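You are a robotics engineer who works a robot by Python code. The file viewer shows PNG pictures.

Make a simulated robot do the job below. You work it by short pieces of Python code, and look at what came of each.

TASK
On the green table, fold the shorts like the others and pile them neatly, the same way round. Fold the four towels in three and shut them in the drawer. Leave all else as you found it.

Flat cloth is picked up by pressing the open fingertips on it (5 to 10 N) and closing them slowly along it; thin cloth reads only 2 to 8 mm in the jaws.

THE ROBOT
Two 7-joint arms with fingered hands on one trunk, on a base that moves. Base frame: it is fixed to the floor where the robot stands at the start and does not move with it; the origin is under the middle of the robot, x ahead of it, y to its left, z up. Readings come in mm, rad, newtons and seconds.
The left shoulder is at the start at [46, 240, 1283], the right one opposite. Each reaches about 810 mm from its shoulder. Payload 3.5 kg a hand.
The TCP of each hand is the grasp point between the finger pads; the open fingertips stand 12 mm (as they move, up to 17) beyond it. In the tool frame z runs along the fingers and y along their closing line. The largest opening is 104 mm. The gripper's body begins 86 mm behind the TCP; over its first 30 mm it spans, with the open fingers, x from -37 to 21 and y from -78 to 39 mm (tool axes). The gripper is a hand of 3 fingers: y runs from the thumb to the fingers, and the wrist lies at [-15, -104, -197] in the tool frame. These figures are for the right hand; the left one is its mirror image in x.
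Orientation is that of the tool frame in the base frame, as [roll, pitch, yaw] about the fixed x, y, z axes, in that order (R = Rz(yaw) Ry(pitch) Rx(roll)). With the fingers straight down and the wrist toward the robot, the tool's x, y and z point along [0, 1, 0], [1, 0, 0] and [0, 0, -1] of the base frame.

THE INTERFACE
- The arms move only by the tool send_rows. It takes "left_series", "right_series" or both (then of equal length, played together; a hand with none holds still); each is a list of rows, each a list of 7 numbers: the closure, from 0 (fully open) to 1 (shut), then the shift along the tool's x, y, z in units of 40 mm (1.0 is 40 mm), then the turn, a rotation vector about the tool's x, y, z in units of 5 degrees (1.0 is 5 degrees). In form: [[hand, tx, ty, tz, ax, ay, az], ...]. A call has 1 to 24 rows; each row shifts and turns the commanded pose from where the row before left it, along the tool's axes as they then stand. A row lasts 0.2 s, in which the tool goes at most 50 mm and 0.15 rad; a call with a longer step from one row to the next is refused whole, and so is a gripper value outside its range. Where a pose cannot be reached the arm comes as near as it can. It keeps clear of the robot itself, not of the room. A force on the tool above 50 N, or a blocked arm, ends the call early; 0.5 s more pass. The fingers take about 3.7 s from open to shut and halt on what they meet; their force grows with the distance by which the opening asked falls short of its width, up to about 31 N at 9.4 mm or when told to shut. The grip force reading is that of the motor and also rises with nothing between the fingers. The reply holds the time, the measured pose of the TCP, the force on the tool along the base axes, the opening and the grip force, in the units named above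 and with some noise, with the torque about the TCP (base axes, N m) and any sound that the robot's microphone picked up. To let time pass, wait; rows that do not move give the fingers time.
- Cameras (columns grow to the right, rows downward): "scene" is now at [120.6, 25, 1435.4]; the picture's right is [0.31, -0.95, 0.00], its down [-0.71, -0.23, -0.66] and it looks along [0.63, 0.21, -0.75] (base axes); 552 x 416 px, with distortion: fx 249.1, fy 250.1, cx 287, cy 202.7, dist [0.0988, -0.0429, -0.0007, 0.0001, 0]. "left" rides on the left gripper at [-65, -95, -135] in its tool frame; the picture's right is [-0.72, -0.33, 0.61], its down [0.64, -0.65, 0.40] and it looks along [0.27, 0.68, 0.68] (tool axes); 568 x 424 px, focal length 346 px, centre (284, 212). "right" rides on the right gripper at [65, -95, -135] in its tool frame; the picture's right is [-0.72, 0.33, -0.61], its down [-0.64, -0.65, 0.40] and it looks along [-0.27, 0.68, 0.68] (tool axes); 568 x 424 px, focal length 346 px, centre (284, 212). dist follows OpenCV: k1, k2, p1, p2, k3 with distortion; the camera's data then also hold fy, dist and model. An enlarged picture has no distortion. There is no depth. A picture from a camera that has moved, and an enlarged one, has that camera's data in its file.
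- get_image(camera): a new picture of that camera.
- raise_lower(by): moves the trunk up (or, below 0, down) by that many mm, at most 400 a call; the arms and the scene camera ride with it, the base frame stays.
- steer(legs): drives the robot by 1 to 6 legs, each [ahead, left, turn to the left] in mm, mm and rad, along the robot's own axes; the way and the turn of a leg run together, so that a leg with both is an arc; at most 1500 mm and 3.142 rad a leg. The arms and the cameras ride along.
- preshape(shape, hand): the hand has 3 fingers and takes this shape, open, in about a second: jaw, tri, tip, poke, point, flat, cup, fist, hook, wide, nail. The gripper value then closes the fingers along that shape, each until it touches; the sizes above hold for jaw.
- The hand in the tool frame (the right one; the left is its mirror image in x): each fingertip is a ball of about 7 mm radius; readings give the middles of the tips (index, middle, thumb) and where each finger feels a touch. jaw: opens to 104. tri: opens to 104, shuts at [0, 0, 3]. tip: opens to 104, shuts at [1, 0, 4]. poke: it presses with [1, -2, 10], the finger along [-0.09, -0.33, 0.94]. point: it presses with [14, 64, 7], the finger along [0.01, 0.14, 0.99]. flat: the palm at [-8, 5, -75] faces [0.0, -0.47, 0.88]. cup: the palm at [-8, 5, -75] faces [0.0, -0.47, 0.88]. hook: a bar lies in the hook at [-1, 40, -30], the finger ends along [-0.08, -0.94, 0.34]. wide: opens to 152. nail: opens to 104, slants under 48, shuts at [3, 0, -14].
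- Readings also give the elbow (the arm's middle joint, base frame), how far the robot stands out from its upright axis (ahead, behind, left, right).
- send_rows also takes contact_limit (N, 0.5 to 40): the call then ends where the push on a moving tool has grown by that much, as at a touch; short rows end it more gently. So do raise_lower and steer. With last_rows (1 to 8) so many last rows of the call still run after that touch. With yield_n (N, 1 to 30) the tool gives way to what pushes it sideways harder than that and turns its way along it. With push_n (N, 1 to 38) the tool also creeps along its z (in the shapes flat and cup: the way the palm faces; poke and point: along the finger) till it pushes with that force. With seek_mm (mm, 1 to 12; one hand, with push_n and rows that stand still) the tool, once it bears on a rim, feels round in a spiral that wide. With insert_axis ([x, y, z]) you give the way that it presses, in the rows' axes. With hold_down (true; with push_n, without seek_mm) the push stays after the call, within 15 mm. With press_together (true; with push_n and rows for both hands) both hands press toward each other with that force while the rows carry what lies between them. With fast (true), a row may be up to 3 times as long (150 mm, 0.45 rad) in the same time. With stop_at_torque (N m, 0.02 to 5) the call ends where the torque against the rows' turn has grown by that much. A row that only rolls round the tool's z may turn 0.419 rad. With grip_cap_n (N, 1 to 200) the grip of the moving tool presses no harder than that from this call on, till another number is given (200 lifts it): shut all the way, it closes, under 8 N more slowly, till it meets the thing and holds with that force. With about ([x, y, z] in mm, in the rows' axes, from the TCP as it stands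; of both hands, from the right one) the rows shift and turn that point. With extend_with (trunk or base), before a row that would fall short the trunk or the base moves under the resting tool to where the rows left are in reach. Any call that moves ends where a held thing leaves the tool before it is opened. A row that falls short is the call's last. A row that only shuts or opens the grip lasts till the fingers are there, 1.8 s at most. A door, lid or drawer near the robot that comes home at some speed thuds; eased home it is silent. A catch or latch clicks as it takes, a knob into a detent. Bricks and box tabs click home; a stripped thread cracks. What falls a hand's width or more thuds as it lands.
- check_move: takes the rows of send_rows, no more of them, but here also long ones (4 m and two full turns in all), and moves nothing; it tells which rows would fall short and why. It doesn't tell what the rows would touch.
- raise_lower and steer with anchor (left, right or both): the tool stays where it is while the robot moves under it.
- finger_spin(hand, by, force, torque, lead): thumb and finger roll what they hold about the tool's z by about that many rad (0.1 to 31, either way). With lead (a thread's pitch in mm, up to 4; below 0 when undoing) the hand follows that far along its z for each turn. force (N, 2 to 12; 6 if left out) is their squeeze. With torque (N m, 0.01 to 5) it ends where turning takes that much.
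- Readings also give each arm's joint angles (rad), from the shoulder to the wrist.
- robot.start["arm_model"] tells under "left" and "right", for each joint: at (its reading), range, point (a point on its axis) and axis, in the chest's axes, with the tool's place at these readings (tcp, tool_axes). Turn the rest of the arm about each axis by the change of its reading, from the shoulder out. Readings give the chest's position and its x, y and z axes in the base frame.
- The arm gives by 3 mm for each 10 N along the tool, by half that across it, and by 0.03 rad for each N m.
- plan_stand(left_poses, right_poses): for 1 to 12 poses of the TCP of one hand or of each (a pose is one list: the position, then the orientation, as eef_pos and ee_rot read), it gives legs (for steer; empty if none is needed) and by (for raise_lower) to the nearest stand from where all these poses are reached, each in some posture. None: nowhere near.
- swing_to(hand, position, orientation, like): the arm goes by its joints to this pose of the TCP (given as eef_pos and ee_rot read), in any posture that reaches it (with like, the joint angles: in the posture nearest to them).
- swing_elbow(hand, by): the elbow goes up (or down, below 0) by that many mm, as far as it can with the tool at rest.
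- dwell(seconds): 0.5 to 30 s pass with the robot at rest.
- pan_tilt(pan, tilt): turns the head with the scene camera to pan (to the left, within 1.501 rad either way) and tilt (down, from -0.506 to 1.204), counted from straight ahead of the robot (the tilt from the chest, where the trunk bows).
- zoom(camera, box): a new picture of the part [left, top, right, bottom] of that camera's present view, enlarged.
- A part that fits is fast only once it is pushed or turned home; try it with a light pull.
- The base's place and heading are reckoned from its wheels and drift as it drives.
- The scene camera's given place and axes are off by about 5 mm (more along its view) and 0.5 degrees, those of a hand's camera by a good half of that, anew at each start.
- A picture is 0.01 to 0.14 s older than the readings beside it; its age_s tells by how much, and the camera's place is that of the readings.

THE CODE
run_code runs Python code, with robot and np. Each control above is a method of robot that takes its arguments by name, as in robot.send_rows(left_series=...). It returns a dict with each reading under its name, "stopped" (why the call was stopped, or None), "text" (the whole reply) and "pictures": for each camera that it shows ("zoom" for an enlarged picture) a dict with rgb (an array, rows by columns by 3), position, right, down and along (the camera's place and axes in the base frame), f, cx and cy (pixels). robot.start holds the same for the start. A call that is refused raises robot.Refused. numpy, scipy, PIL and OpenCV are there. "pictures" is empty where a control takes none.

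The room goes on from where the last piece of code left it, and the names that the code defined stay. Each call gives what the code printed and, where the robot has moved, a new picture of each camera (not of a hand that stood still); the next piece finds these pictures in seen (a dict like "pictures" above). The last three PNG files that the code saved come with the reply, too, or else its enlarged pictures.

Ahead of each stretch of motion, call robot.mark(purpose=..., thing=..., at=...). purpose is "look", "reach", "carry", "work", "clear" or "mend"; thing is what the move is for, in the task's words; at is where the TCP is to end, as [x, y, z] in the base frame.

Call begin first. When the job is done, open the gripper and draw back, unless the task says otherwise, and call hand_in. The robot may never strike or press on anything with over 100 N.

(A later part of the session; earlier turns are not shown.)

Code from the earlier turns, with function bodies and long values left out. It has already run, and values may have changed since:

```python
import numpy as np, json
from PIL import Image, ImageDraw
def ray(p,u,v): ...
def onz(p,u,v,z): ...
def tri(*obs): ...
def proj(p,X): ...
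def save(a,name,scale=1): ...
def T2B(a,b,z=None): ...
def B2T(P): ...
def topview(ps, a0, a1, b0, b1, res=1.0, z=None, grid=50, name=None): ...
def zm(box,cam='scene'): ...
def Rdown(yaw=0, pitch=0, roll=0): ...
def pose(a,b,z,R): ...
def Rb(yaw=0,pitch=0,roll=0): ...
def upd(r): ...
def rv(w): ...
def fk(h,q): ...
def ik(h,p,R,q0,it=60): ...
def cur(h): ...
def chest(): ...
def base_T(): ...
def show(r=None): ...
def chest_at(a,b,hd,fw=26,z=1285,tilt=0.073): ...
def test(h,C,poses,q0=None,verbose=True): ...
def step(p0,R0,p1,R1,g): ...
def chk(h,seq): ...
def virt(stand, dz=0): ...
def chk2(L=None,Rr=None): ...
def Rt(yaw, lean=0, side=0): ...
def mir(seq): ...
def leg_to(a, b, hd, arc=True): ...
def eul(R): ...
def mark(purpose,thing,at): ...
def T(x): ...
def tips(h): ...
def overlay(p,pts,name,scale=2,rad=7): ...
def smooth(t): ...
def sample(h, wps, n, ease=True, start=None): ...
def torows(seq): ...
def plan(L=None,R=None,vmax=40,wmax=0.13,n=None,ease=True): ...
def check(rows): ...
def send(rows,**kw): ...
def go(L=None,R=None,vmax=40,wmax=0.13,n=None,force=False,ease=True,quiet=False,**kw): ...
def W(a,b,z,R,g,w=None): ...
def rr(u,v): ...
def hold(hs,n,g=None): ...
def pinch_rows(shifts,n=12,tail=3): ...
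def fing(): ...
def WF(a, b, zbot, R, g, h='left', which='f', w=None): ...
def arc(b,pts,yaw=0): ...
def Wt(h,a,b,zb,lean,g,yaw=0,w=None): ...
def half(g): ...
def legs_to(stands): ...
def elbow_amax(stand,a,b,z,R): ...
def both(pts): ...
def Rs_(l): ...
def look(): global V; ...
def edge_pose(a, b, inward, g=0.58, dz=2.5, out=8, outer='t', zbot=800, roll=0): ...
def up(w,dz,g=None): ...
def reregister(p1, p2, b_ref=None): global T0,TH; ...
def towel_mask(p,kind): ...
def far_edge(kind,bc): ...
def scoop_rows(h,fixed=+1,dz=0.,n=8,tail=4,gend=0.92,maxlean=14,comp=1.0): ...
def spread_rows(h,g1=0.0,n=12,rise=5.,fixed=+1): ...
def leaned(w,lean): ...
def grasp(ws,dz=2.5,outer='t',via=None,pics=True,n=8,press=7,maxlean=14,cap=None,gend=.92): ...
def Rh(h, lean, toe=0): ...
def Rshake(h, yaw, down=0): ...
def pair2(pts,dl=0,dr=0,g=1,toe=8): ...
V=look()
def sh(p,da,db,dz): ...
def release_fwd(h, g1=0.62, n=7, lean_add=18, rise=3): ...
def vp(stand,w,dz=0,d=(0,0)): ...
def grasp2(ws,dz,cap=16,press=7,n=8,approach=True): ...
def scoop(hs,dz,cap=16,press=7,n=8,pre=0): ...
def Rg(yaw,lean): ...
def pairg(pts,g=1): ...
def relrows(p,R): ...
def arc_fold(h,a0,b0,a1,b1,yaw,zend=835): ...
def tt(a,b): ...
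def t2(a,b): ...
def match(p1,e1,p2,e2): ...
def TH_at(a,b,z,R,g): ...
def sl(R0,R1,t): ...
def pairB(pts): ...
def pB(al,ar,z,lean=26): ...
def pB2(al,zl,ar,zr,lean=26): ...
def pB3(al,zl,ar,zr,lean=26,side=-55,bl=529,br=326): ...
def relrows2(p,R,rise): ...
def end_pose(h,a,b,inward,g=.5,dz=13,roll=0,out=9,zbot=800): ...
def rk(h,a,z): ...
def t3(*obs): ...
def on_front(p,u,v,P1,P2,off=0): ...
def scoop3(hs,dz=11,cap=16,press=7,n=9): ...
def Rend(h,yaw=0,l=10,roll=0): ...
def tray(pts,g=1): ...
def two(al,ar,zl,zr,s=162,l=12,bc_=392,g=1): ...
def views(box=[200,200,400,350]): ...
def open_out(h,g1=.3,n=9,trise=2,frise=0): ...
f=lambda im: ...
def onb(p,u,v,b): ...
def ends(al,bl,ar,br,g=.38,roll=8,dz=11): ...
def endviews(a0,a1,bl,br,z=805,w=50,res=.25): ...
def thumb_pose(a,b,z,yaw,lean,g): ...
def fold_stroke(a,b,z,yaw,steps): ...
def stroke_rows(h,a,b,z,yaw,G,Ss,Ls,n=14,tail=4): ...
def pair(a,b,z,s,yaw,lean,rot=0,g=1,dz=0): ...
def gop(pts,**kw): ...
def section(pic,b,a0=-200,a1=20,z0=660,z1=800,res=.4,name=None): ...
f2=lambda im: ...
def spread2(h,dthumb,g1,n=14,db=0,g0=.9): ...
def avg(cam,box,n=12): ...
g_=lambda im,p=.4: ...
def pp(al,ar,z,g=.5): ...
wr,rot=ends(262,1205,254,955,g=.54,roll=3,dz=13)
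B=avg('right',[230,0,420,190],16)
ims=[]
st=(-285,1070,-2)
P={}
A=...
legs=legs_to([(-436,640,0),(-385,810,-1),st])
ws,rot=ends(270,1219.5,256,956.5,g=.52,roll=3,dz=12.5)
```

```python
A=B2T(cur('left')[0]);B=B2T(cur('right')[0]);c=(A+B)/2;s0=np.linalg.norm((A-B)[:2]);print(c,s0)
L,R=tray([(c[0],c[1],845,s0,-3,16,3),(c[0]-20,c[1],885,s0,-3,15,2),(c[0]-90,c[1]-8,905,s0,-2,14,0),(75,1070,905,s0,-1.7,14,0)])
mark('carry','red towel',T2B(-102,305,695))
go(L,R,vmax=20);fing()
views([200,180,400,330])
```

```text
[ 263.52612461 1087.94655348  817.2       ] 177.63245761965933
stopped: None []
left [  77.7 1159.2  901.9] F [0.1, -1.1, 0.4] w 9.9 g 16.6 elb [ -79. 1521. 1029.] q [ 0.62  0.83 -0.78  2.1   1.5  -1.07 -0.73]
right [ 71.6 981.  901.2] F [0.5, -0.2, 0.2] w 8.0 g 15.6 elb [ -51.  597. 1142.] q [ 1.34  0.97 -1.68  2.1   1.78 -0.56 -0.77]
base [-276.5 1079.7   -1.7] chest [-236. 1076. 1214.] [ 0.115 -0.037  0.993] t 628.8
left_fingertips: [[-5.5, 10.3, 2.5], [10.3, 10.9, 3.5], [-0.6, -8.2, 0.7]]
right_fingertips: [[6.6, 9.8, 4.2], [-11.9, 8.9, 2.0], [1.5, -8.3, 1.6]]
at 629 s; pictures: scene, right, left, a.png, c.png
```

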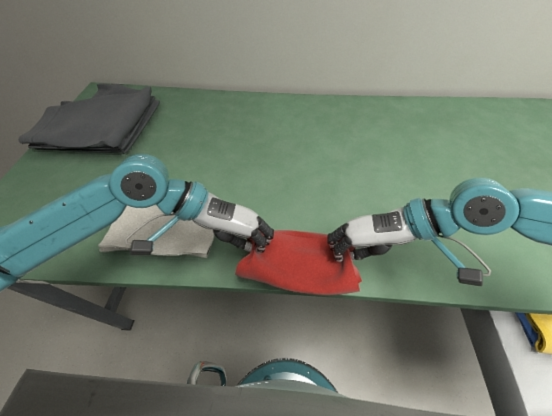

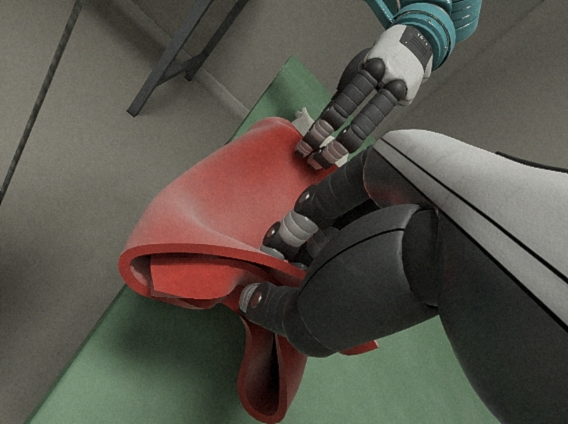

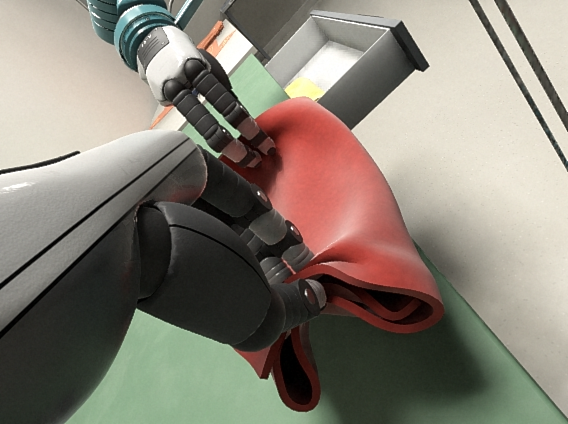

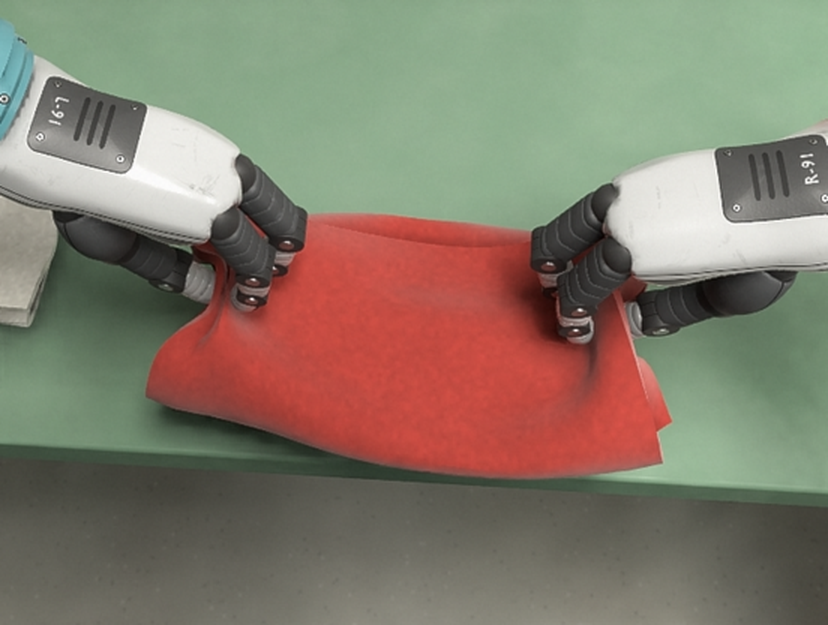

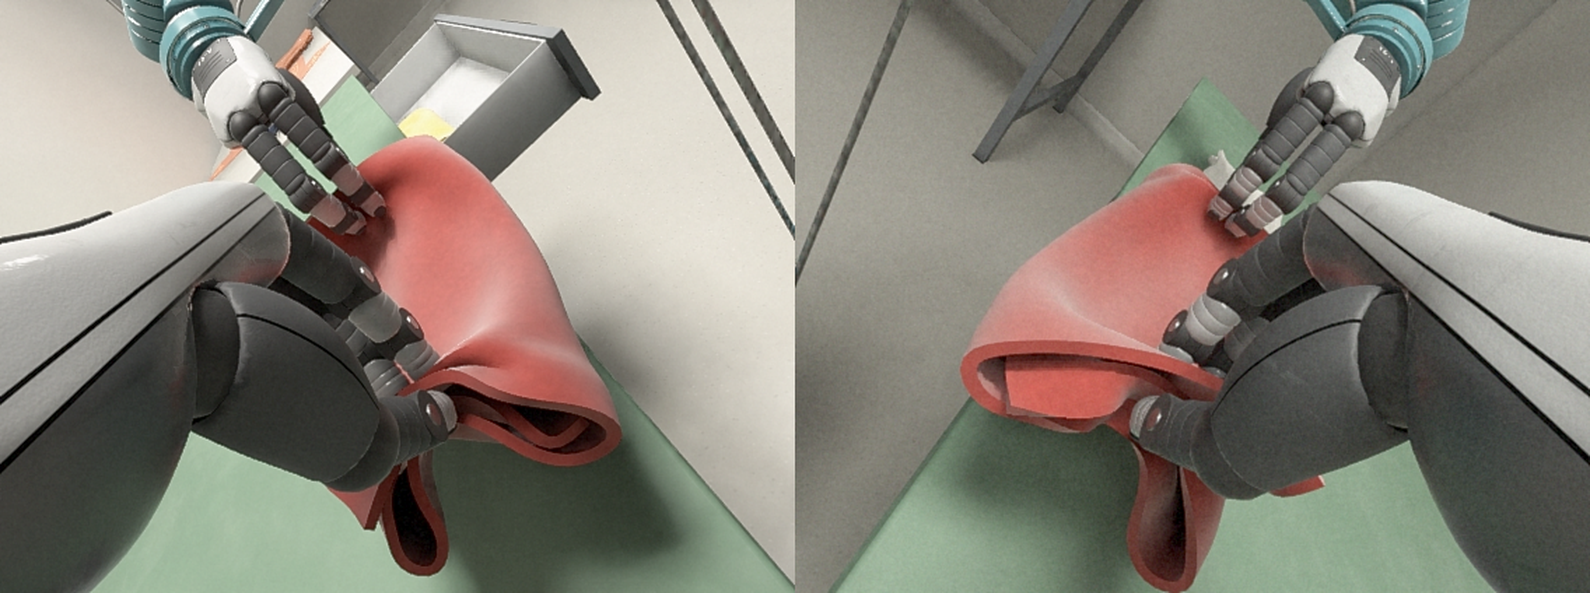

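```python
legs=legs_to([(-385,810,-1),(-438,640,0),(-452,395,0)]);print(np.round(legs,2).tolist())
show(robot.steer(legs=legs));fing()
views([200,200,400,350])
topview([V['left'],V['right']],-230,40,100,700,res=.6,z=763,grid=20,name='b.png')
```

```text
[[-102.17, -272.13, 0.01], [-51.52, -170.46, 0.02], [-14.0, -245.0, 0.0]]
stopped: None []
left [-98.2 485.8 901.9] F [-0.3, -0.7, -0.1] w 9.9 g 16.0 elb [-270.  840. 1028.] q [ 0.62  0.82 -0.78  2.1   1.5  -1.07 -0.73]
right [-96.7 308.1 901.2] F [-0.2, -0.3, 0.1] w 8.0 g 16.1 elb [-202.  -81. 1142.] q [ 1.34  0.97 -1.68  2.1   1.78 -0.56 -0.77]
base [-453.1  391.3    0.7] chest [-408.  390. 1214.] [ 0.117 -0.033  0.993] t 633.6
left_fingertips: [[-5.5, 10.3, 2.5], [10.3, 10.9, 3.5], [-0.6, -8.2, 0.7]]
right_fingertips: [[6.6, 9.8, 4.2], [-11.9, 8.9, 2.0], [1.5, -8.3, 1.6]]
at 634 s; pictures: scene, right, left, a.png, c.png, b.png
```

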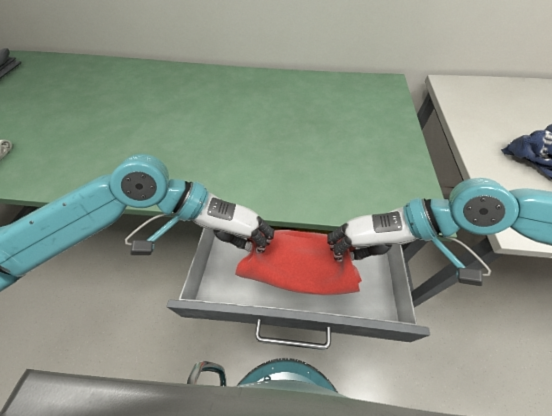

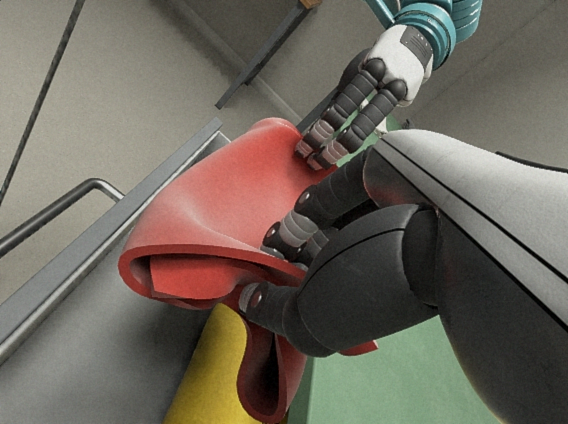

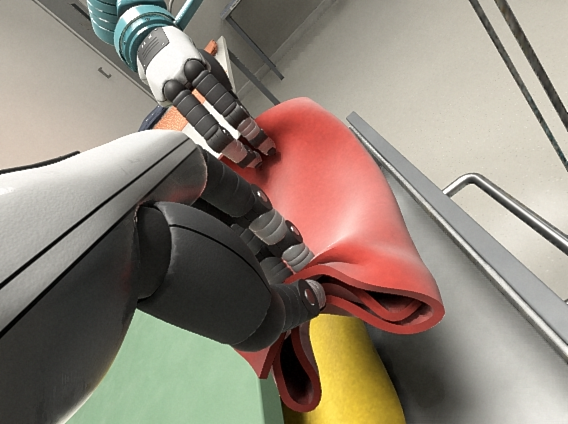

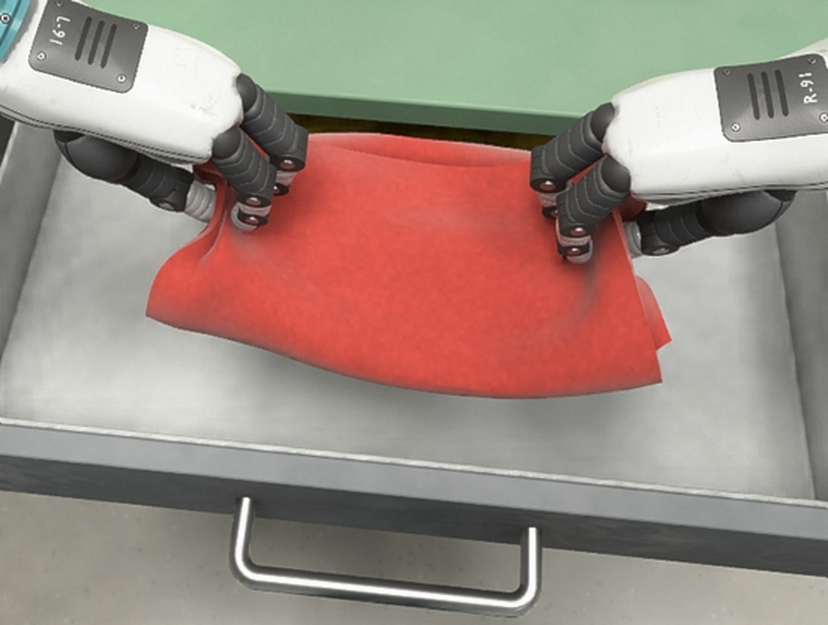

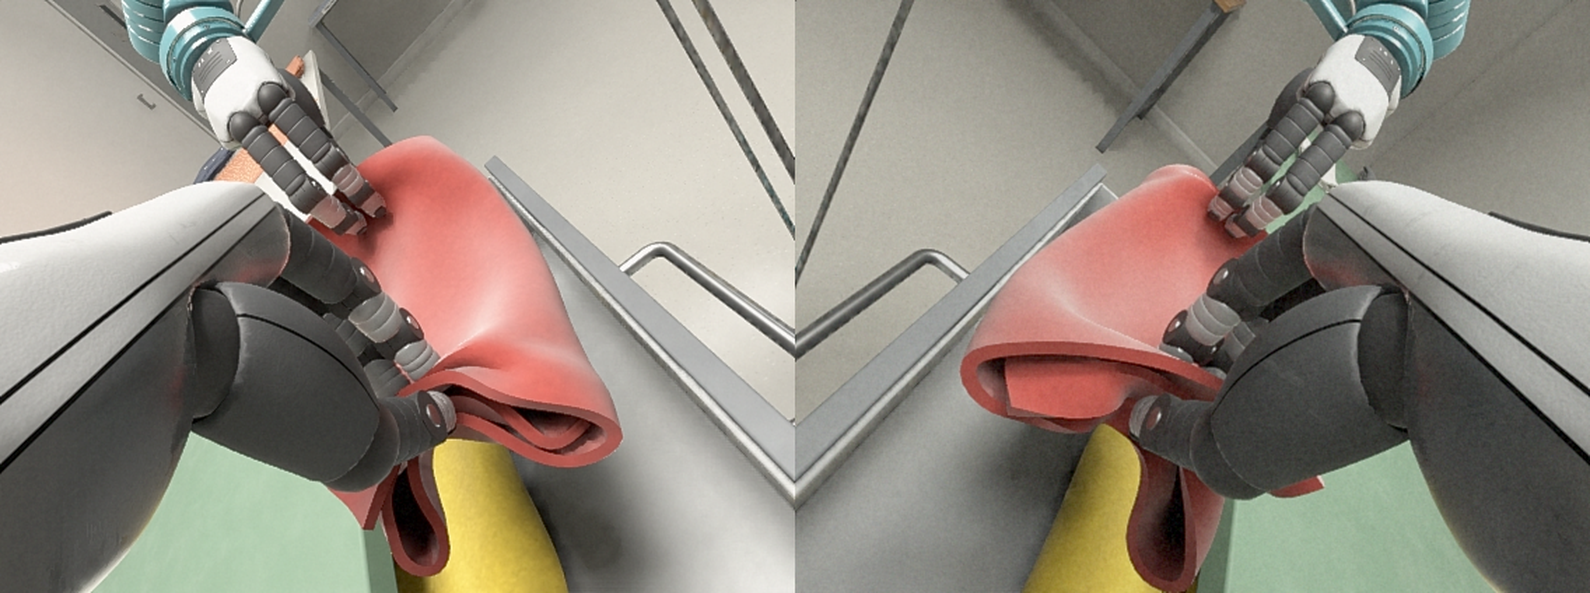

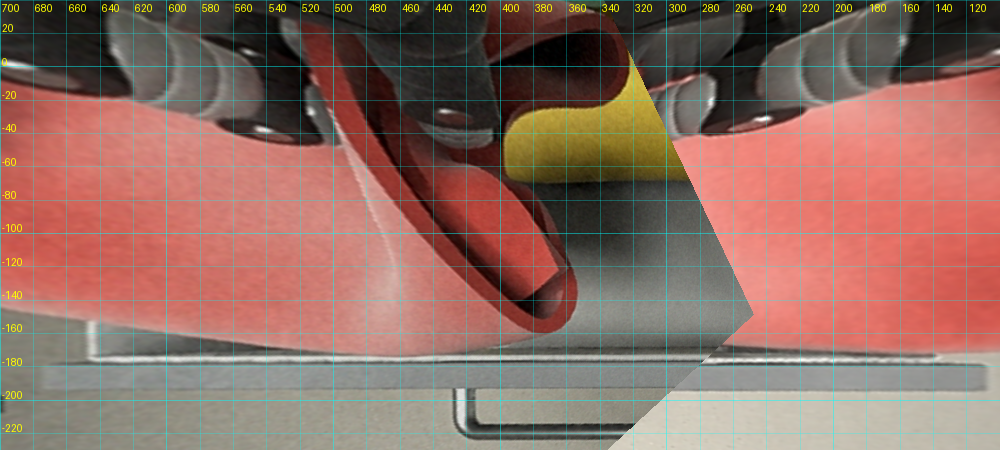

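```python
s_=177.5
gop([two(-86,-86,860,860,s=s_,l=14,bc_=397),two(-77,-77,770,770,s=s_,l=14,bc_=397),two(-81,-81,744,744,s=s_,l=14,bc_=397),two(-96,-96,717,717,s=s_,l=14,bc_=397)],vmax=18)
views([220,220,380,340])
```

```text
stopped: None []
left [-96.  485.5 717.1] F [-0.2, -0.4, 0.6] w 9.9 g 16.0 elb [-297.  789.  970.] q [ 0.43  0.62 -0.87  1.57  1.52 -0.9  -1.3 ]
right [-96.1 309.5 716.9] F [-0.1, -0.1, 0.2] w 8.0 g 16.3 elb [-216.  -30. 1037.] q [ 0.9   0.74 -1.61  1.59  1.98 -0.45 -1.38]
base [-453.2  390.8    0.7] chest [-408.  390. 1213.] [ 0.117 -0.032  0.993] t 637.4
at 637 s; pictures: scene, right, left, a.png, c.png
```

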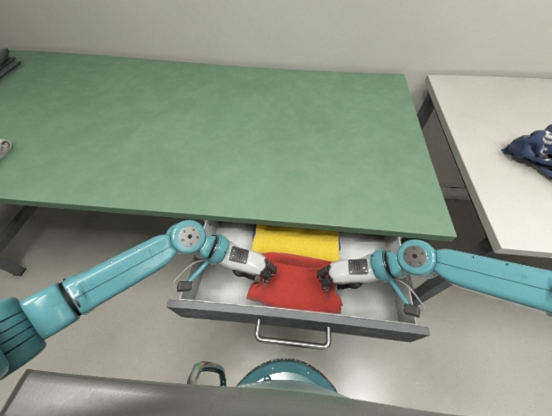

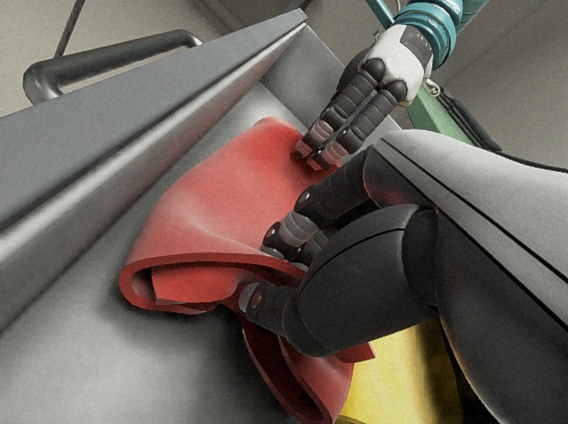

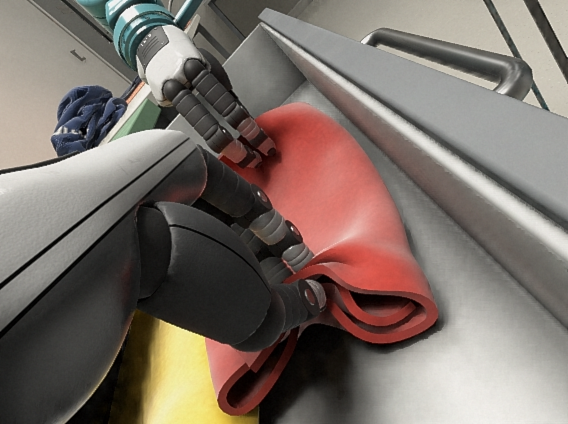

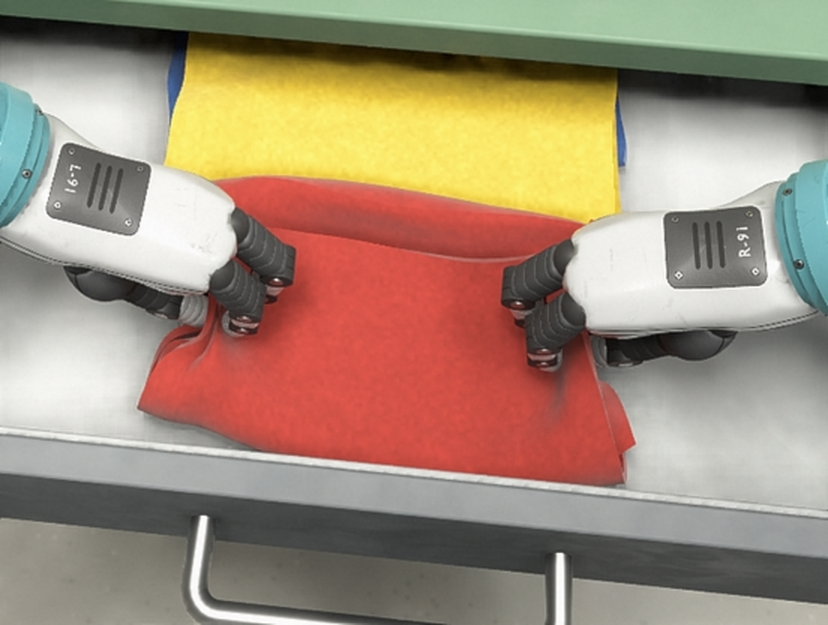

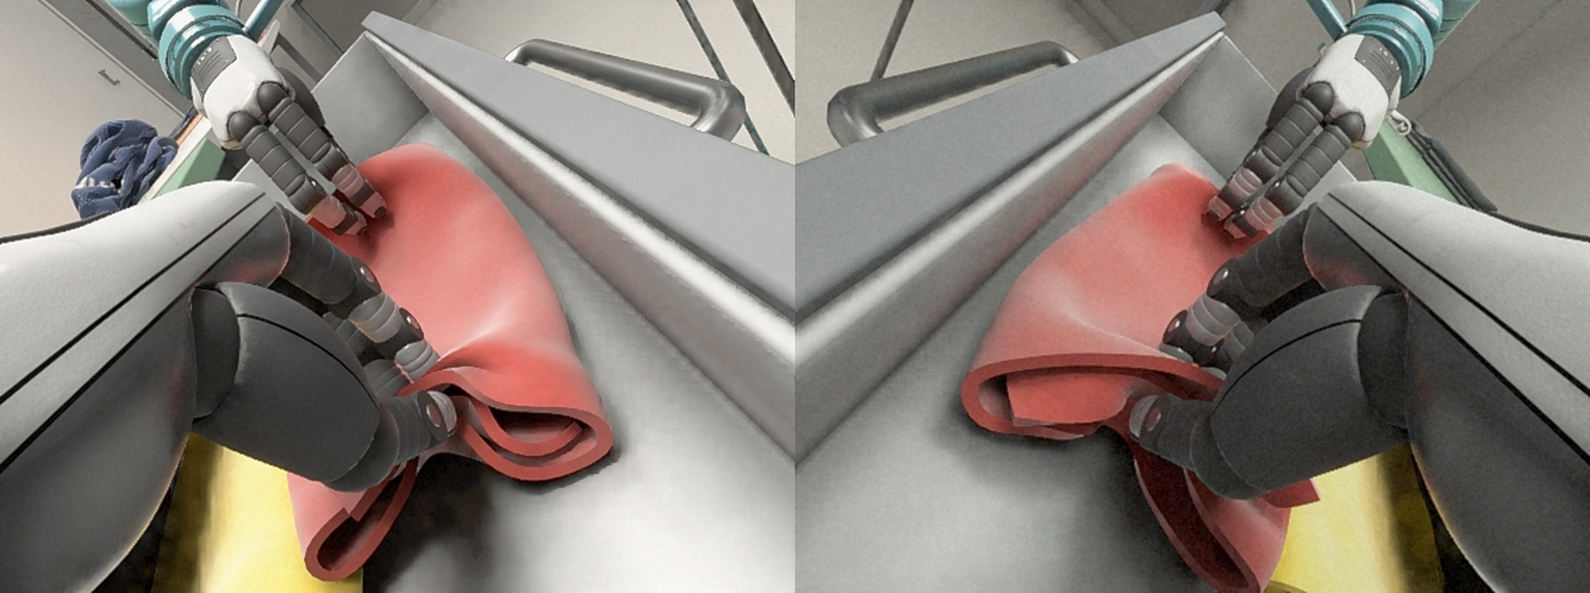

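```python
gop([two(-96,-96,700,700,s=s_,l=14,bc_=397)],vmax=7,quiet=True)
mark('clear','red towel',T2B(-96,280,704))
show(send({h:open_out(h,g1=.38,n=8,trise=2,frise=2) for h in('left','right')}))
ws={}
for h in('left','right'):
    p,R=cur(h);ws[h]=[(p+[0,0,20],R,.38),(p+[0,0,80],R,.4)]
go(ws['left'],ws['right'],vmax=28)
views([220,220,380,340])
```

```text
stopped: None []
left [-96.3 514.2 701.8] F [0.0, -0.5, 0.2] w 63.1 g 0.1 elb [-291.  796.  979.] q [ 0.46  0.65 -0.93  1.6   1.33 -0.92 -1.13]
right [-96.  278.6 702.5] F [0.2, -0.1, -0.1] w 61.2 g 0.1 elb [-191.  -29. 1065.] q [ 1.07  0.73 -1.84  1.62  1.71 -0.4  -1.02]
base [-453.2  390.8    0.7] chest [-408.  390. 1214.] [ 0.116 -0.032  0.993] t 640.7
stopped: None []
left [-96.7 514.2 782.5] F [-0.3, -0.7, 0.0] w 63.1 g 0.0 elb [-285.  823. 1002.] q [ 0.52  0.76 -0.89  1.87  1.31 -1.04 -0.9 ]
right [-96.5 278.2 782.6] F [0.1, -1.0, -0.4] w 62.3 g 0.0 elb [-187.  -56. 1113.] q [ 1.27  0.85 -1.88  1.89  1.56 -0.47 -0.72]
base [-453.2  390.8    0.7] chest [-408.  390. 1214.] [ 0.117 -0.032  0.993] t 641.8
at 642 s; pictures: scene, right, left, a.png, c.png
```

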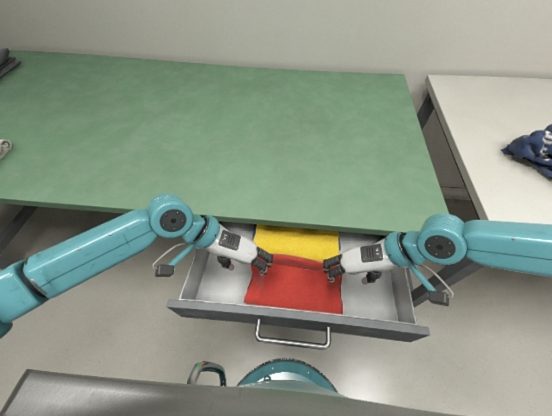

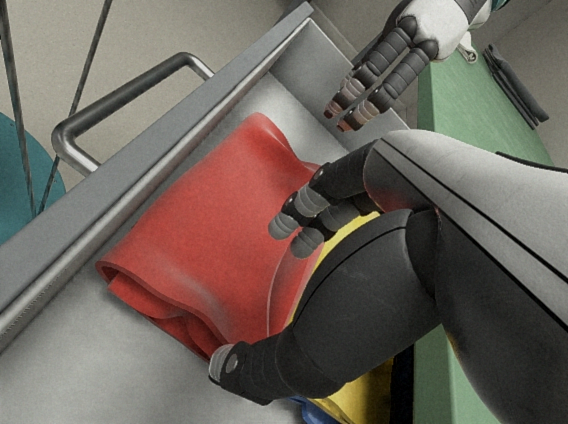

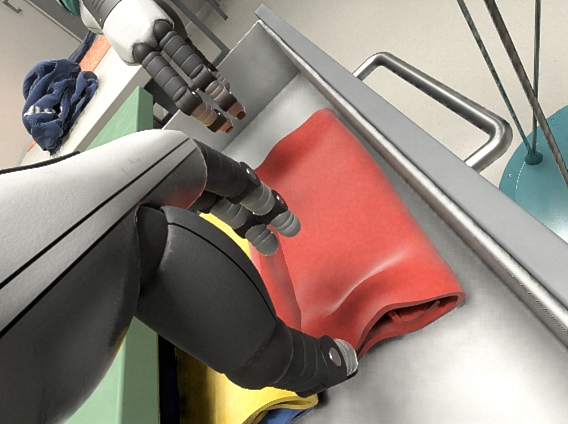

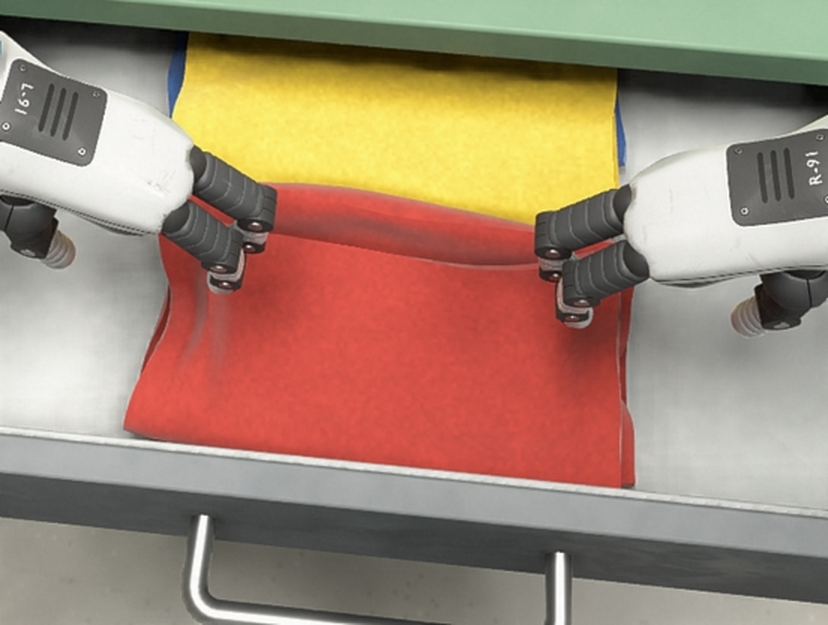

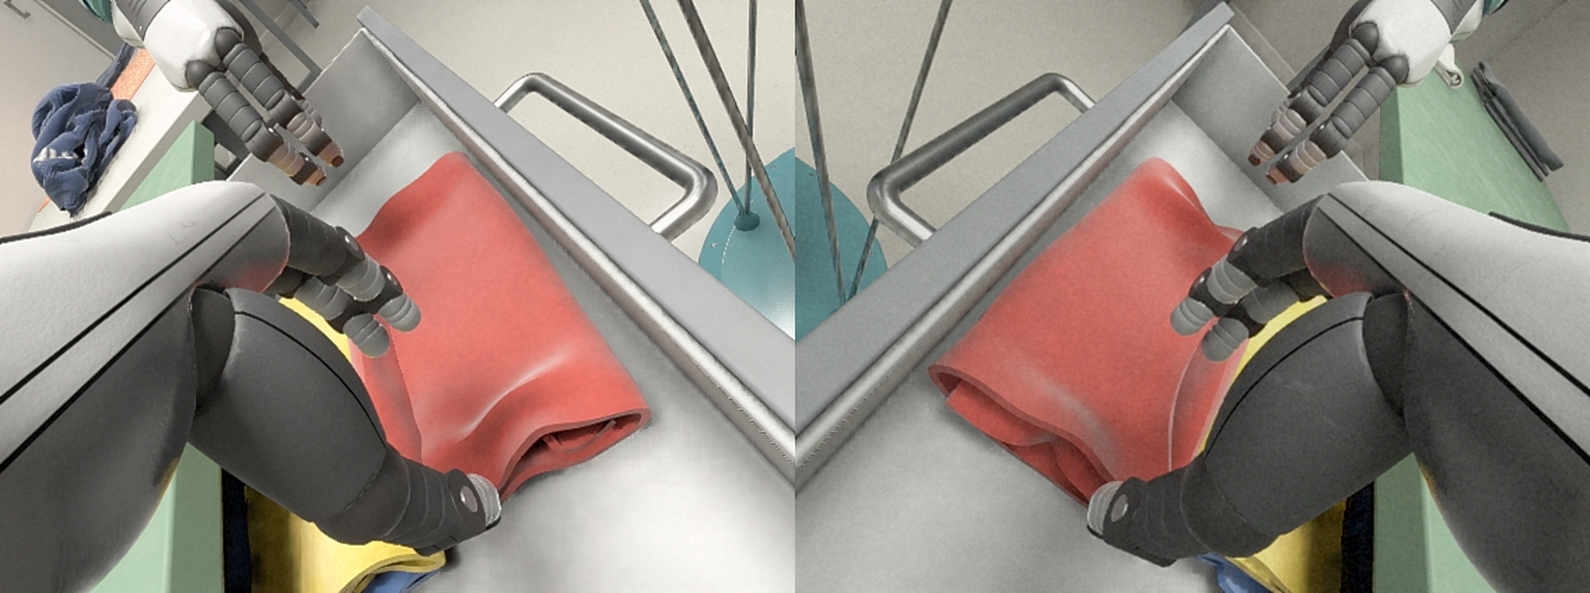

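```python
topview([V['left']],-200,20,390,590,res=.35,z=692,grid=20,name='t.png');i1=np.array(Image.open('t.png'))
topview([V['right']],-200,20,200,400,res=.35,z=692,grid=20,name='t.png');i2=np.array(Image.open('t.png'));save(np.hstack([i1,i2]),'b.png')
save(np.hstack([f(section(V['left'],522,-190,10,660,750,res=.25)),f(section(V['right'],275,-190,10,660,750,res=.25))]),'a.png')
ww,rot=ends(150,1525,148,1270,g=.52,roll=0,dz=13)
for st in[(-350,1395,-2),(-380,1330,-2),(-380,1250,0),(-370,1300,0)]:
    print(st,chk2(*[[(cur(h)[0]+[0,0,90],cur(h)[1]),vp(st,ww[h],75),vp(st,ww[h],0),vp(st,ww[h],-5,(15,0))] for h in('left','right')]))
```

```text
(-350, 1395, -2) every row is in reach
(-380, 1330, -2) every row is in reach
(-380, 1250, 0) every row is in reach
(-370, 1300, 0) every row is in reach
at 642 s; pictures: scene, t.png, b.png, a.png
```

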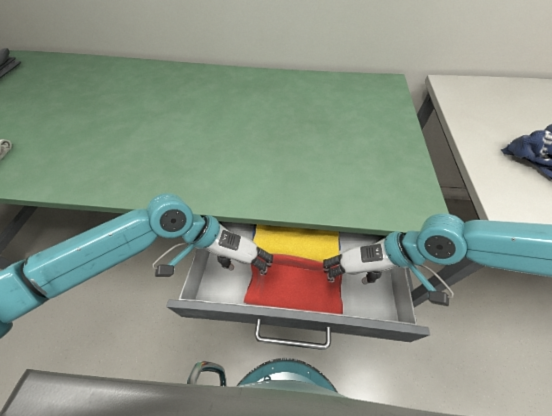

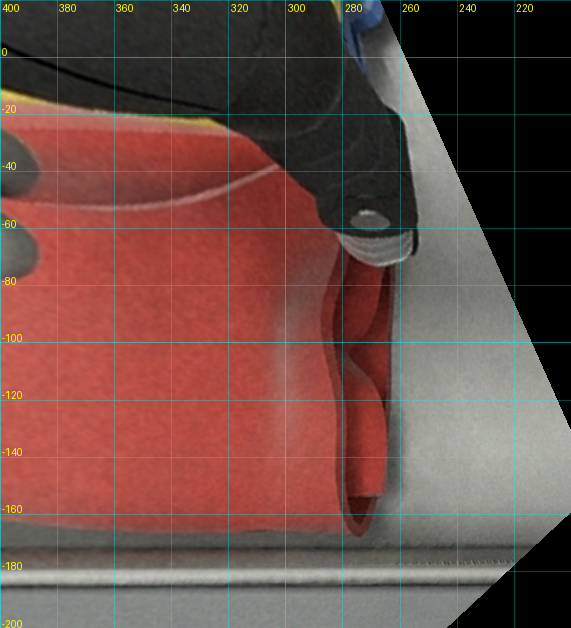

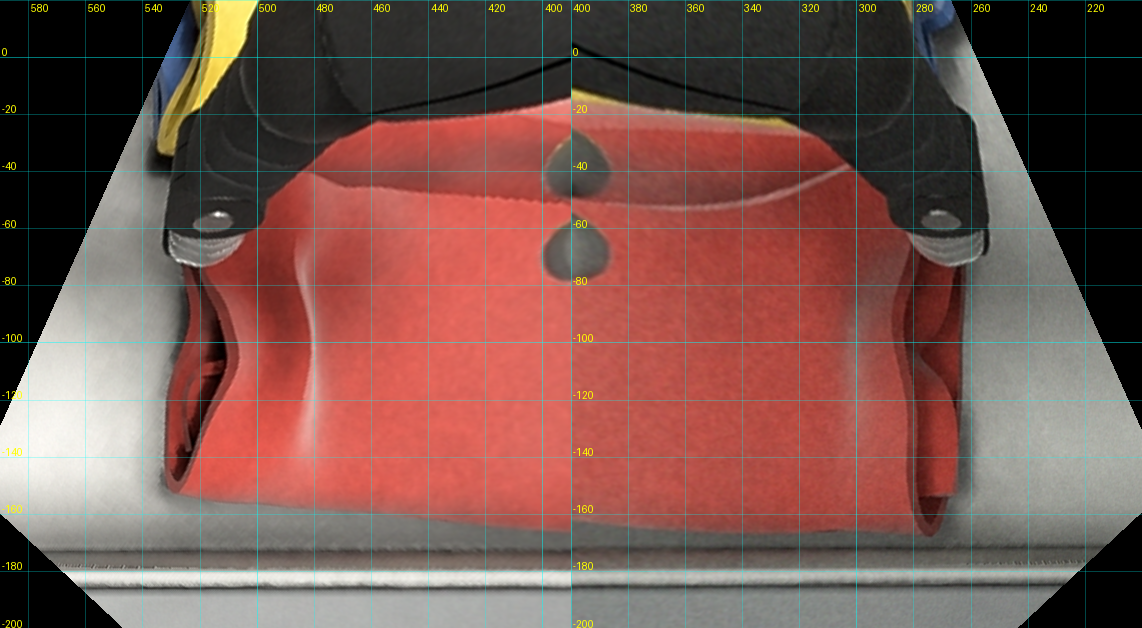

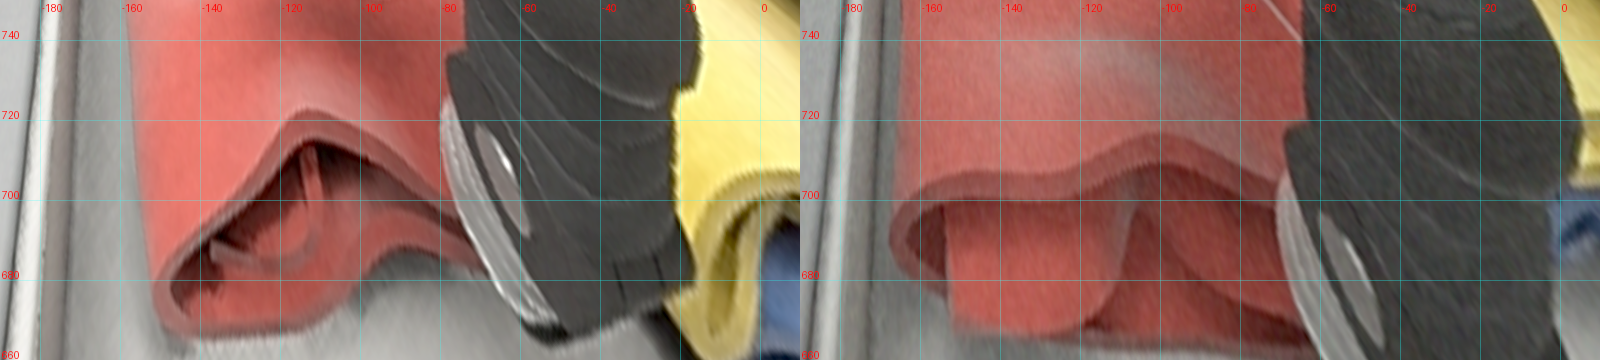

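```python
st=(-385,1340,0)
mark('reach','white towel',ww['right'][0])
P={}
for h,s in(('left',-1),('right',1)):
    p,R=cur(h);q,R1=vp(st,ww[h],75);q=np.array(q)
    mid=p+(q-p)*.2;mid[2]=865
    P[h]=[(mid,R,.45),(q,R1,.52)]
go(P['left'],P['right'],vmax=45,quiet=True)
legs=legs_to([(-440,680,0),st]);print(np.round(legs,2).tolist())
show(robot.steer(legs=legs))
look();endviews(50,260,1525,1270,res=.22,z=804)
save(zm([180,170,360,290])['rgb'],'a.png',1.5)
```

```text
[[14.85, 289.15, -0.01], [55.0, 660.0, 0.0]]
stopped: None []
left [ 153.5 1493.5  892.4] F [0.1, -0.3, 0.2] w 49.8 g 0.1 elb [ -99. 1710. 1054.] q [ 0.99  0.54 -0.74  1.18  1.67 -1.4  -1.26]
right [ 149.8 1284.7  894.3] F [-0.2, -0.6, 0.0] w 50.5 g 0.2 elb [ -52.  975. 1126.] q [ 1.38  0.48 -1.53  1.24  2.11 -0.88 -1.15]
base [-3.8090e+02  1.3328e+03 -5.0000e-01] chest [-338. 1330. 1214.] [ 0.116 -0.034  0.993] t 649.6
at 650 s; pictures: scene, right, left, t.png, b.png, a.png
```

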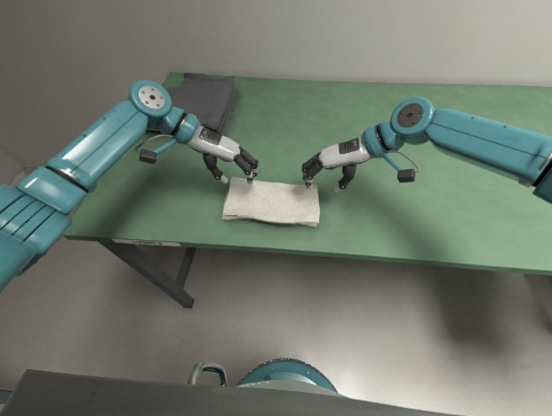

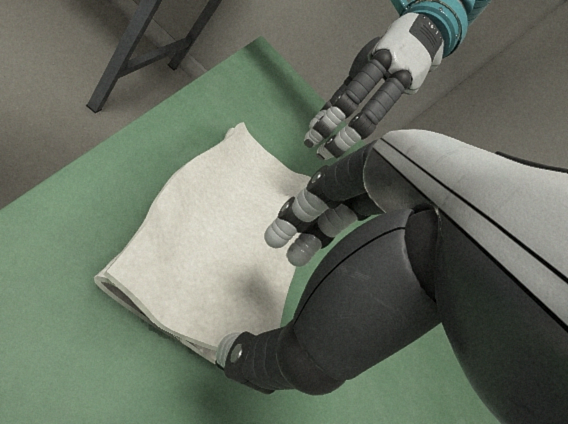

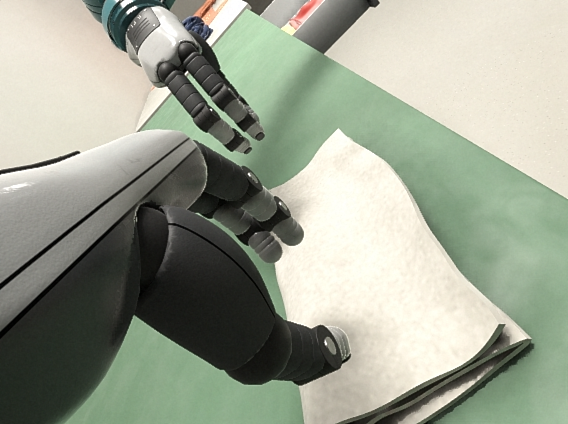

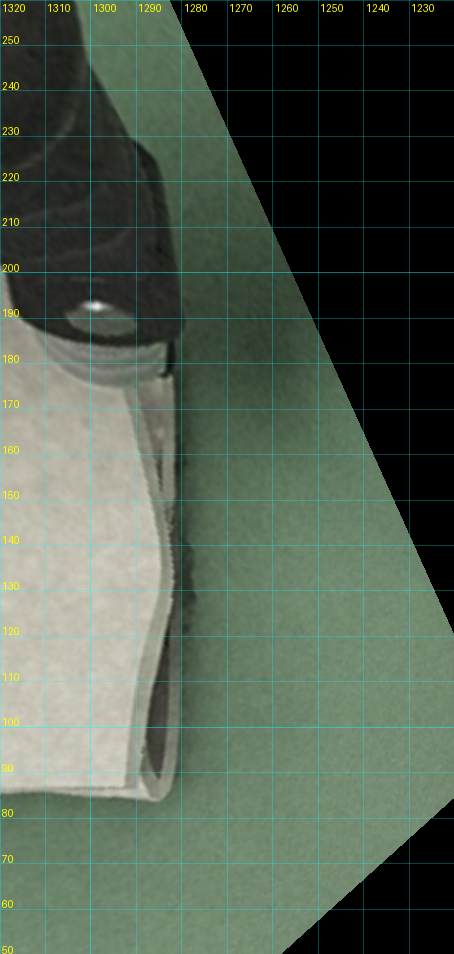

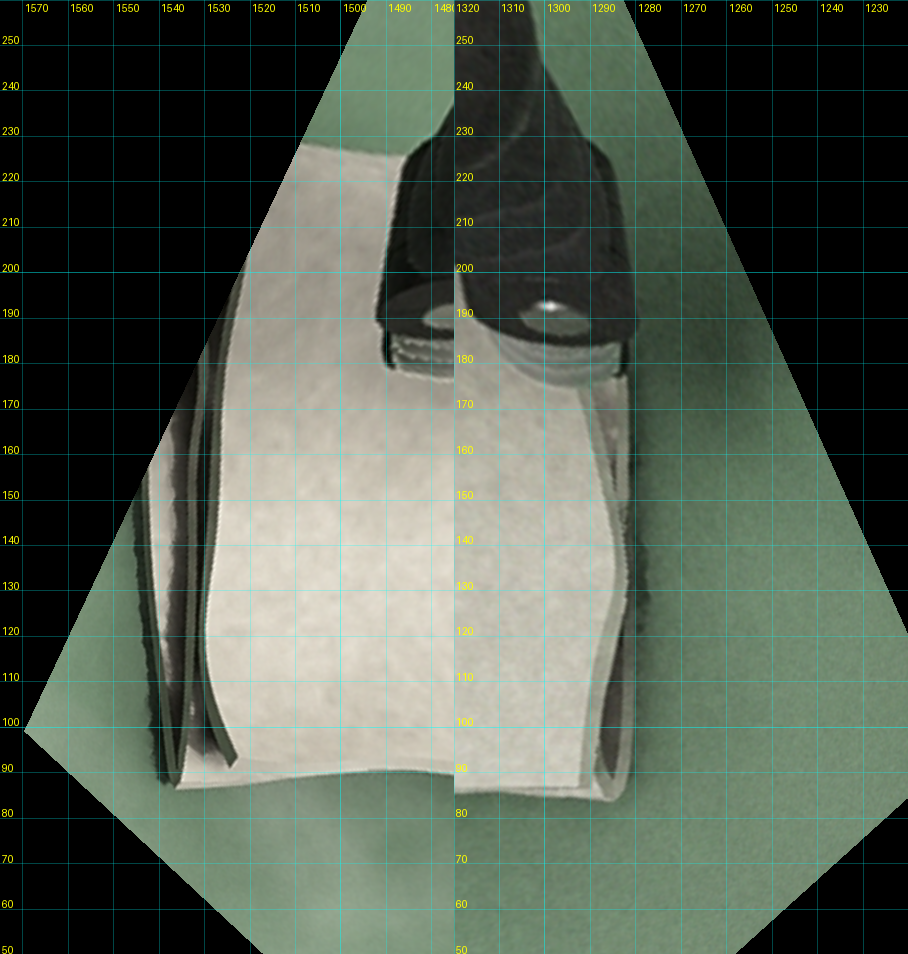

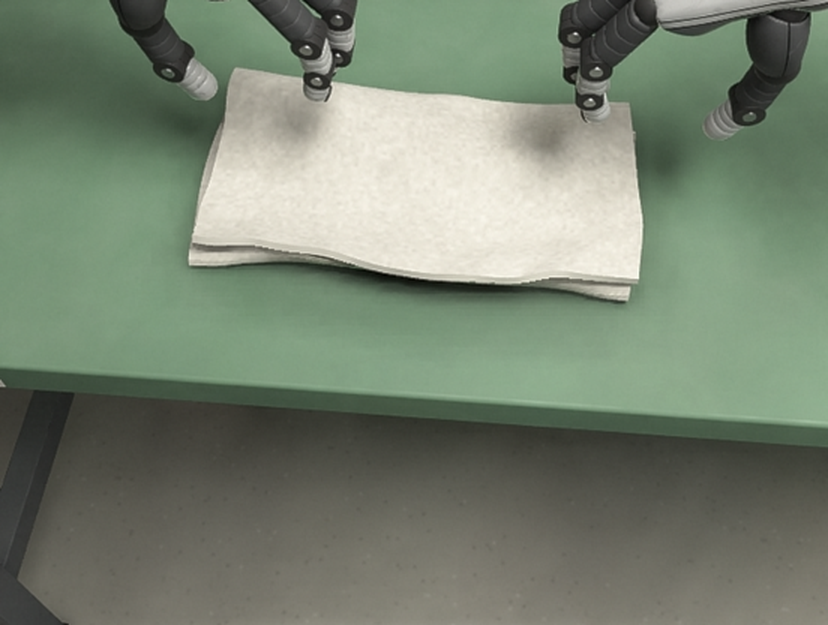

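```python
rot=-1.2
ws={'left':end_pose('left',154,1545,-90+rot,g=.43,dz=13,roll=0,out=9),'right':end_pose('right',149,1280.5,90+rot,g=.51,dz=13,roll=0,out=9)}
mark('reach','white towel',ws['right'][0])
grasp2(ws,13)
scoop3(['left','right'],dz=13,n=9)
save(zm([180,170,360,290])['rgb'],'a.png',1.5)
```

```text
['left_touch: [-, -, [-4.1, -42.4, 11.0]]', 'right_touch: [-, -, [3.4, -38.1, 11.8]]'] [array([ 153.3, 1515.1,  818.8]), array([ 149.7, 1305.7,  819.2])] [array([ 153.4, 1517.4,  819. ]), array([ 149.5, 1303.8,  818.9])]
stopped: None []
left [ 152.5 1491.6  816.1] F [-0.3, 1.4, 6.9] w 15.2 g 15.7 elb [-102. 1681. 1029.] q [ 0.91  0.43 -0.69  0.89  1.71 -1.36 -1.58]
right [ 150.4 1324.7  817.3] F [0.3, -1.9, 7.2] w 9.5 g 16.0 elb [ -61. 1026. 1066.] q [ 1.16  0.31 -1.4   0.95  2.14 -0.86 -1.41]
base [-3.8090e+02  1.3333e+03 -5.0000e-01] chest [-339. 1331. 1214.] [ 0.115 -0.034  0.993] t 656.4
left_fingertips: [[-5.3, 14.1, 3.4], [10.8, 13.8, 3.0], [-2.5, -8.3, 0.0]]
right_fingertips: [[4.9, 9.6, 4.4], [-10.6, 10.9, 2.4], [1.6, -8.4, 1.7]]
at 656 s; pictures: scene, right, left, c.png, a.png
```

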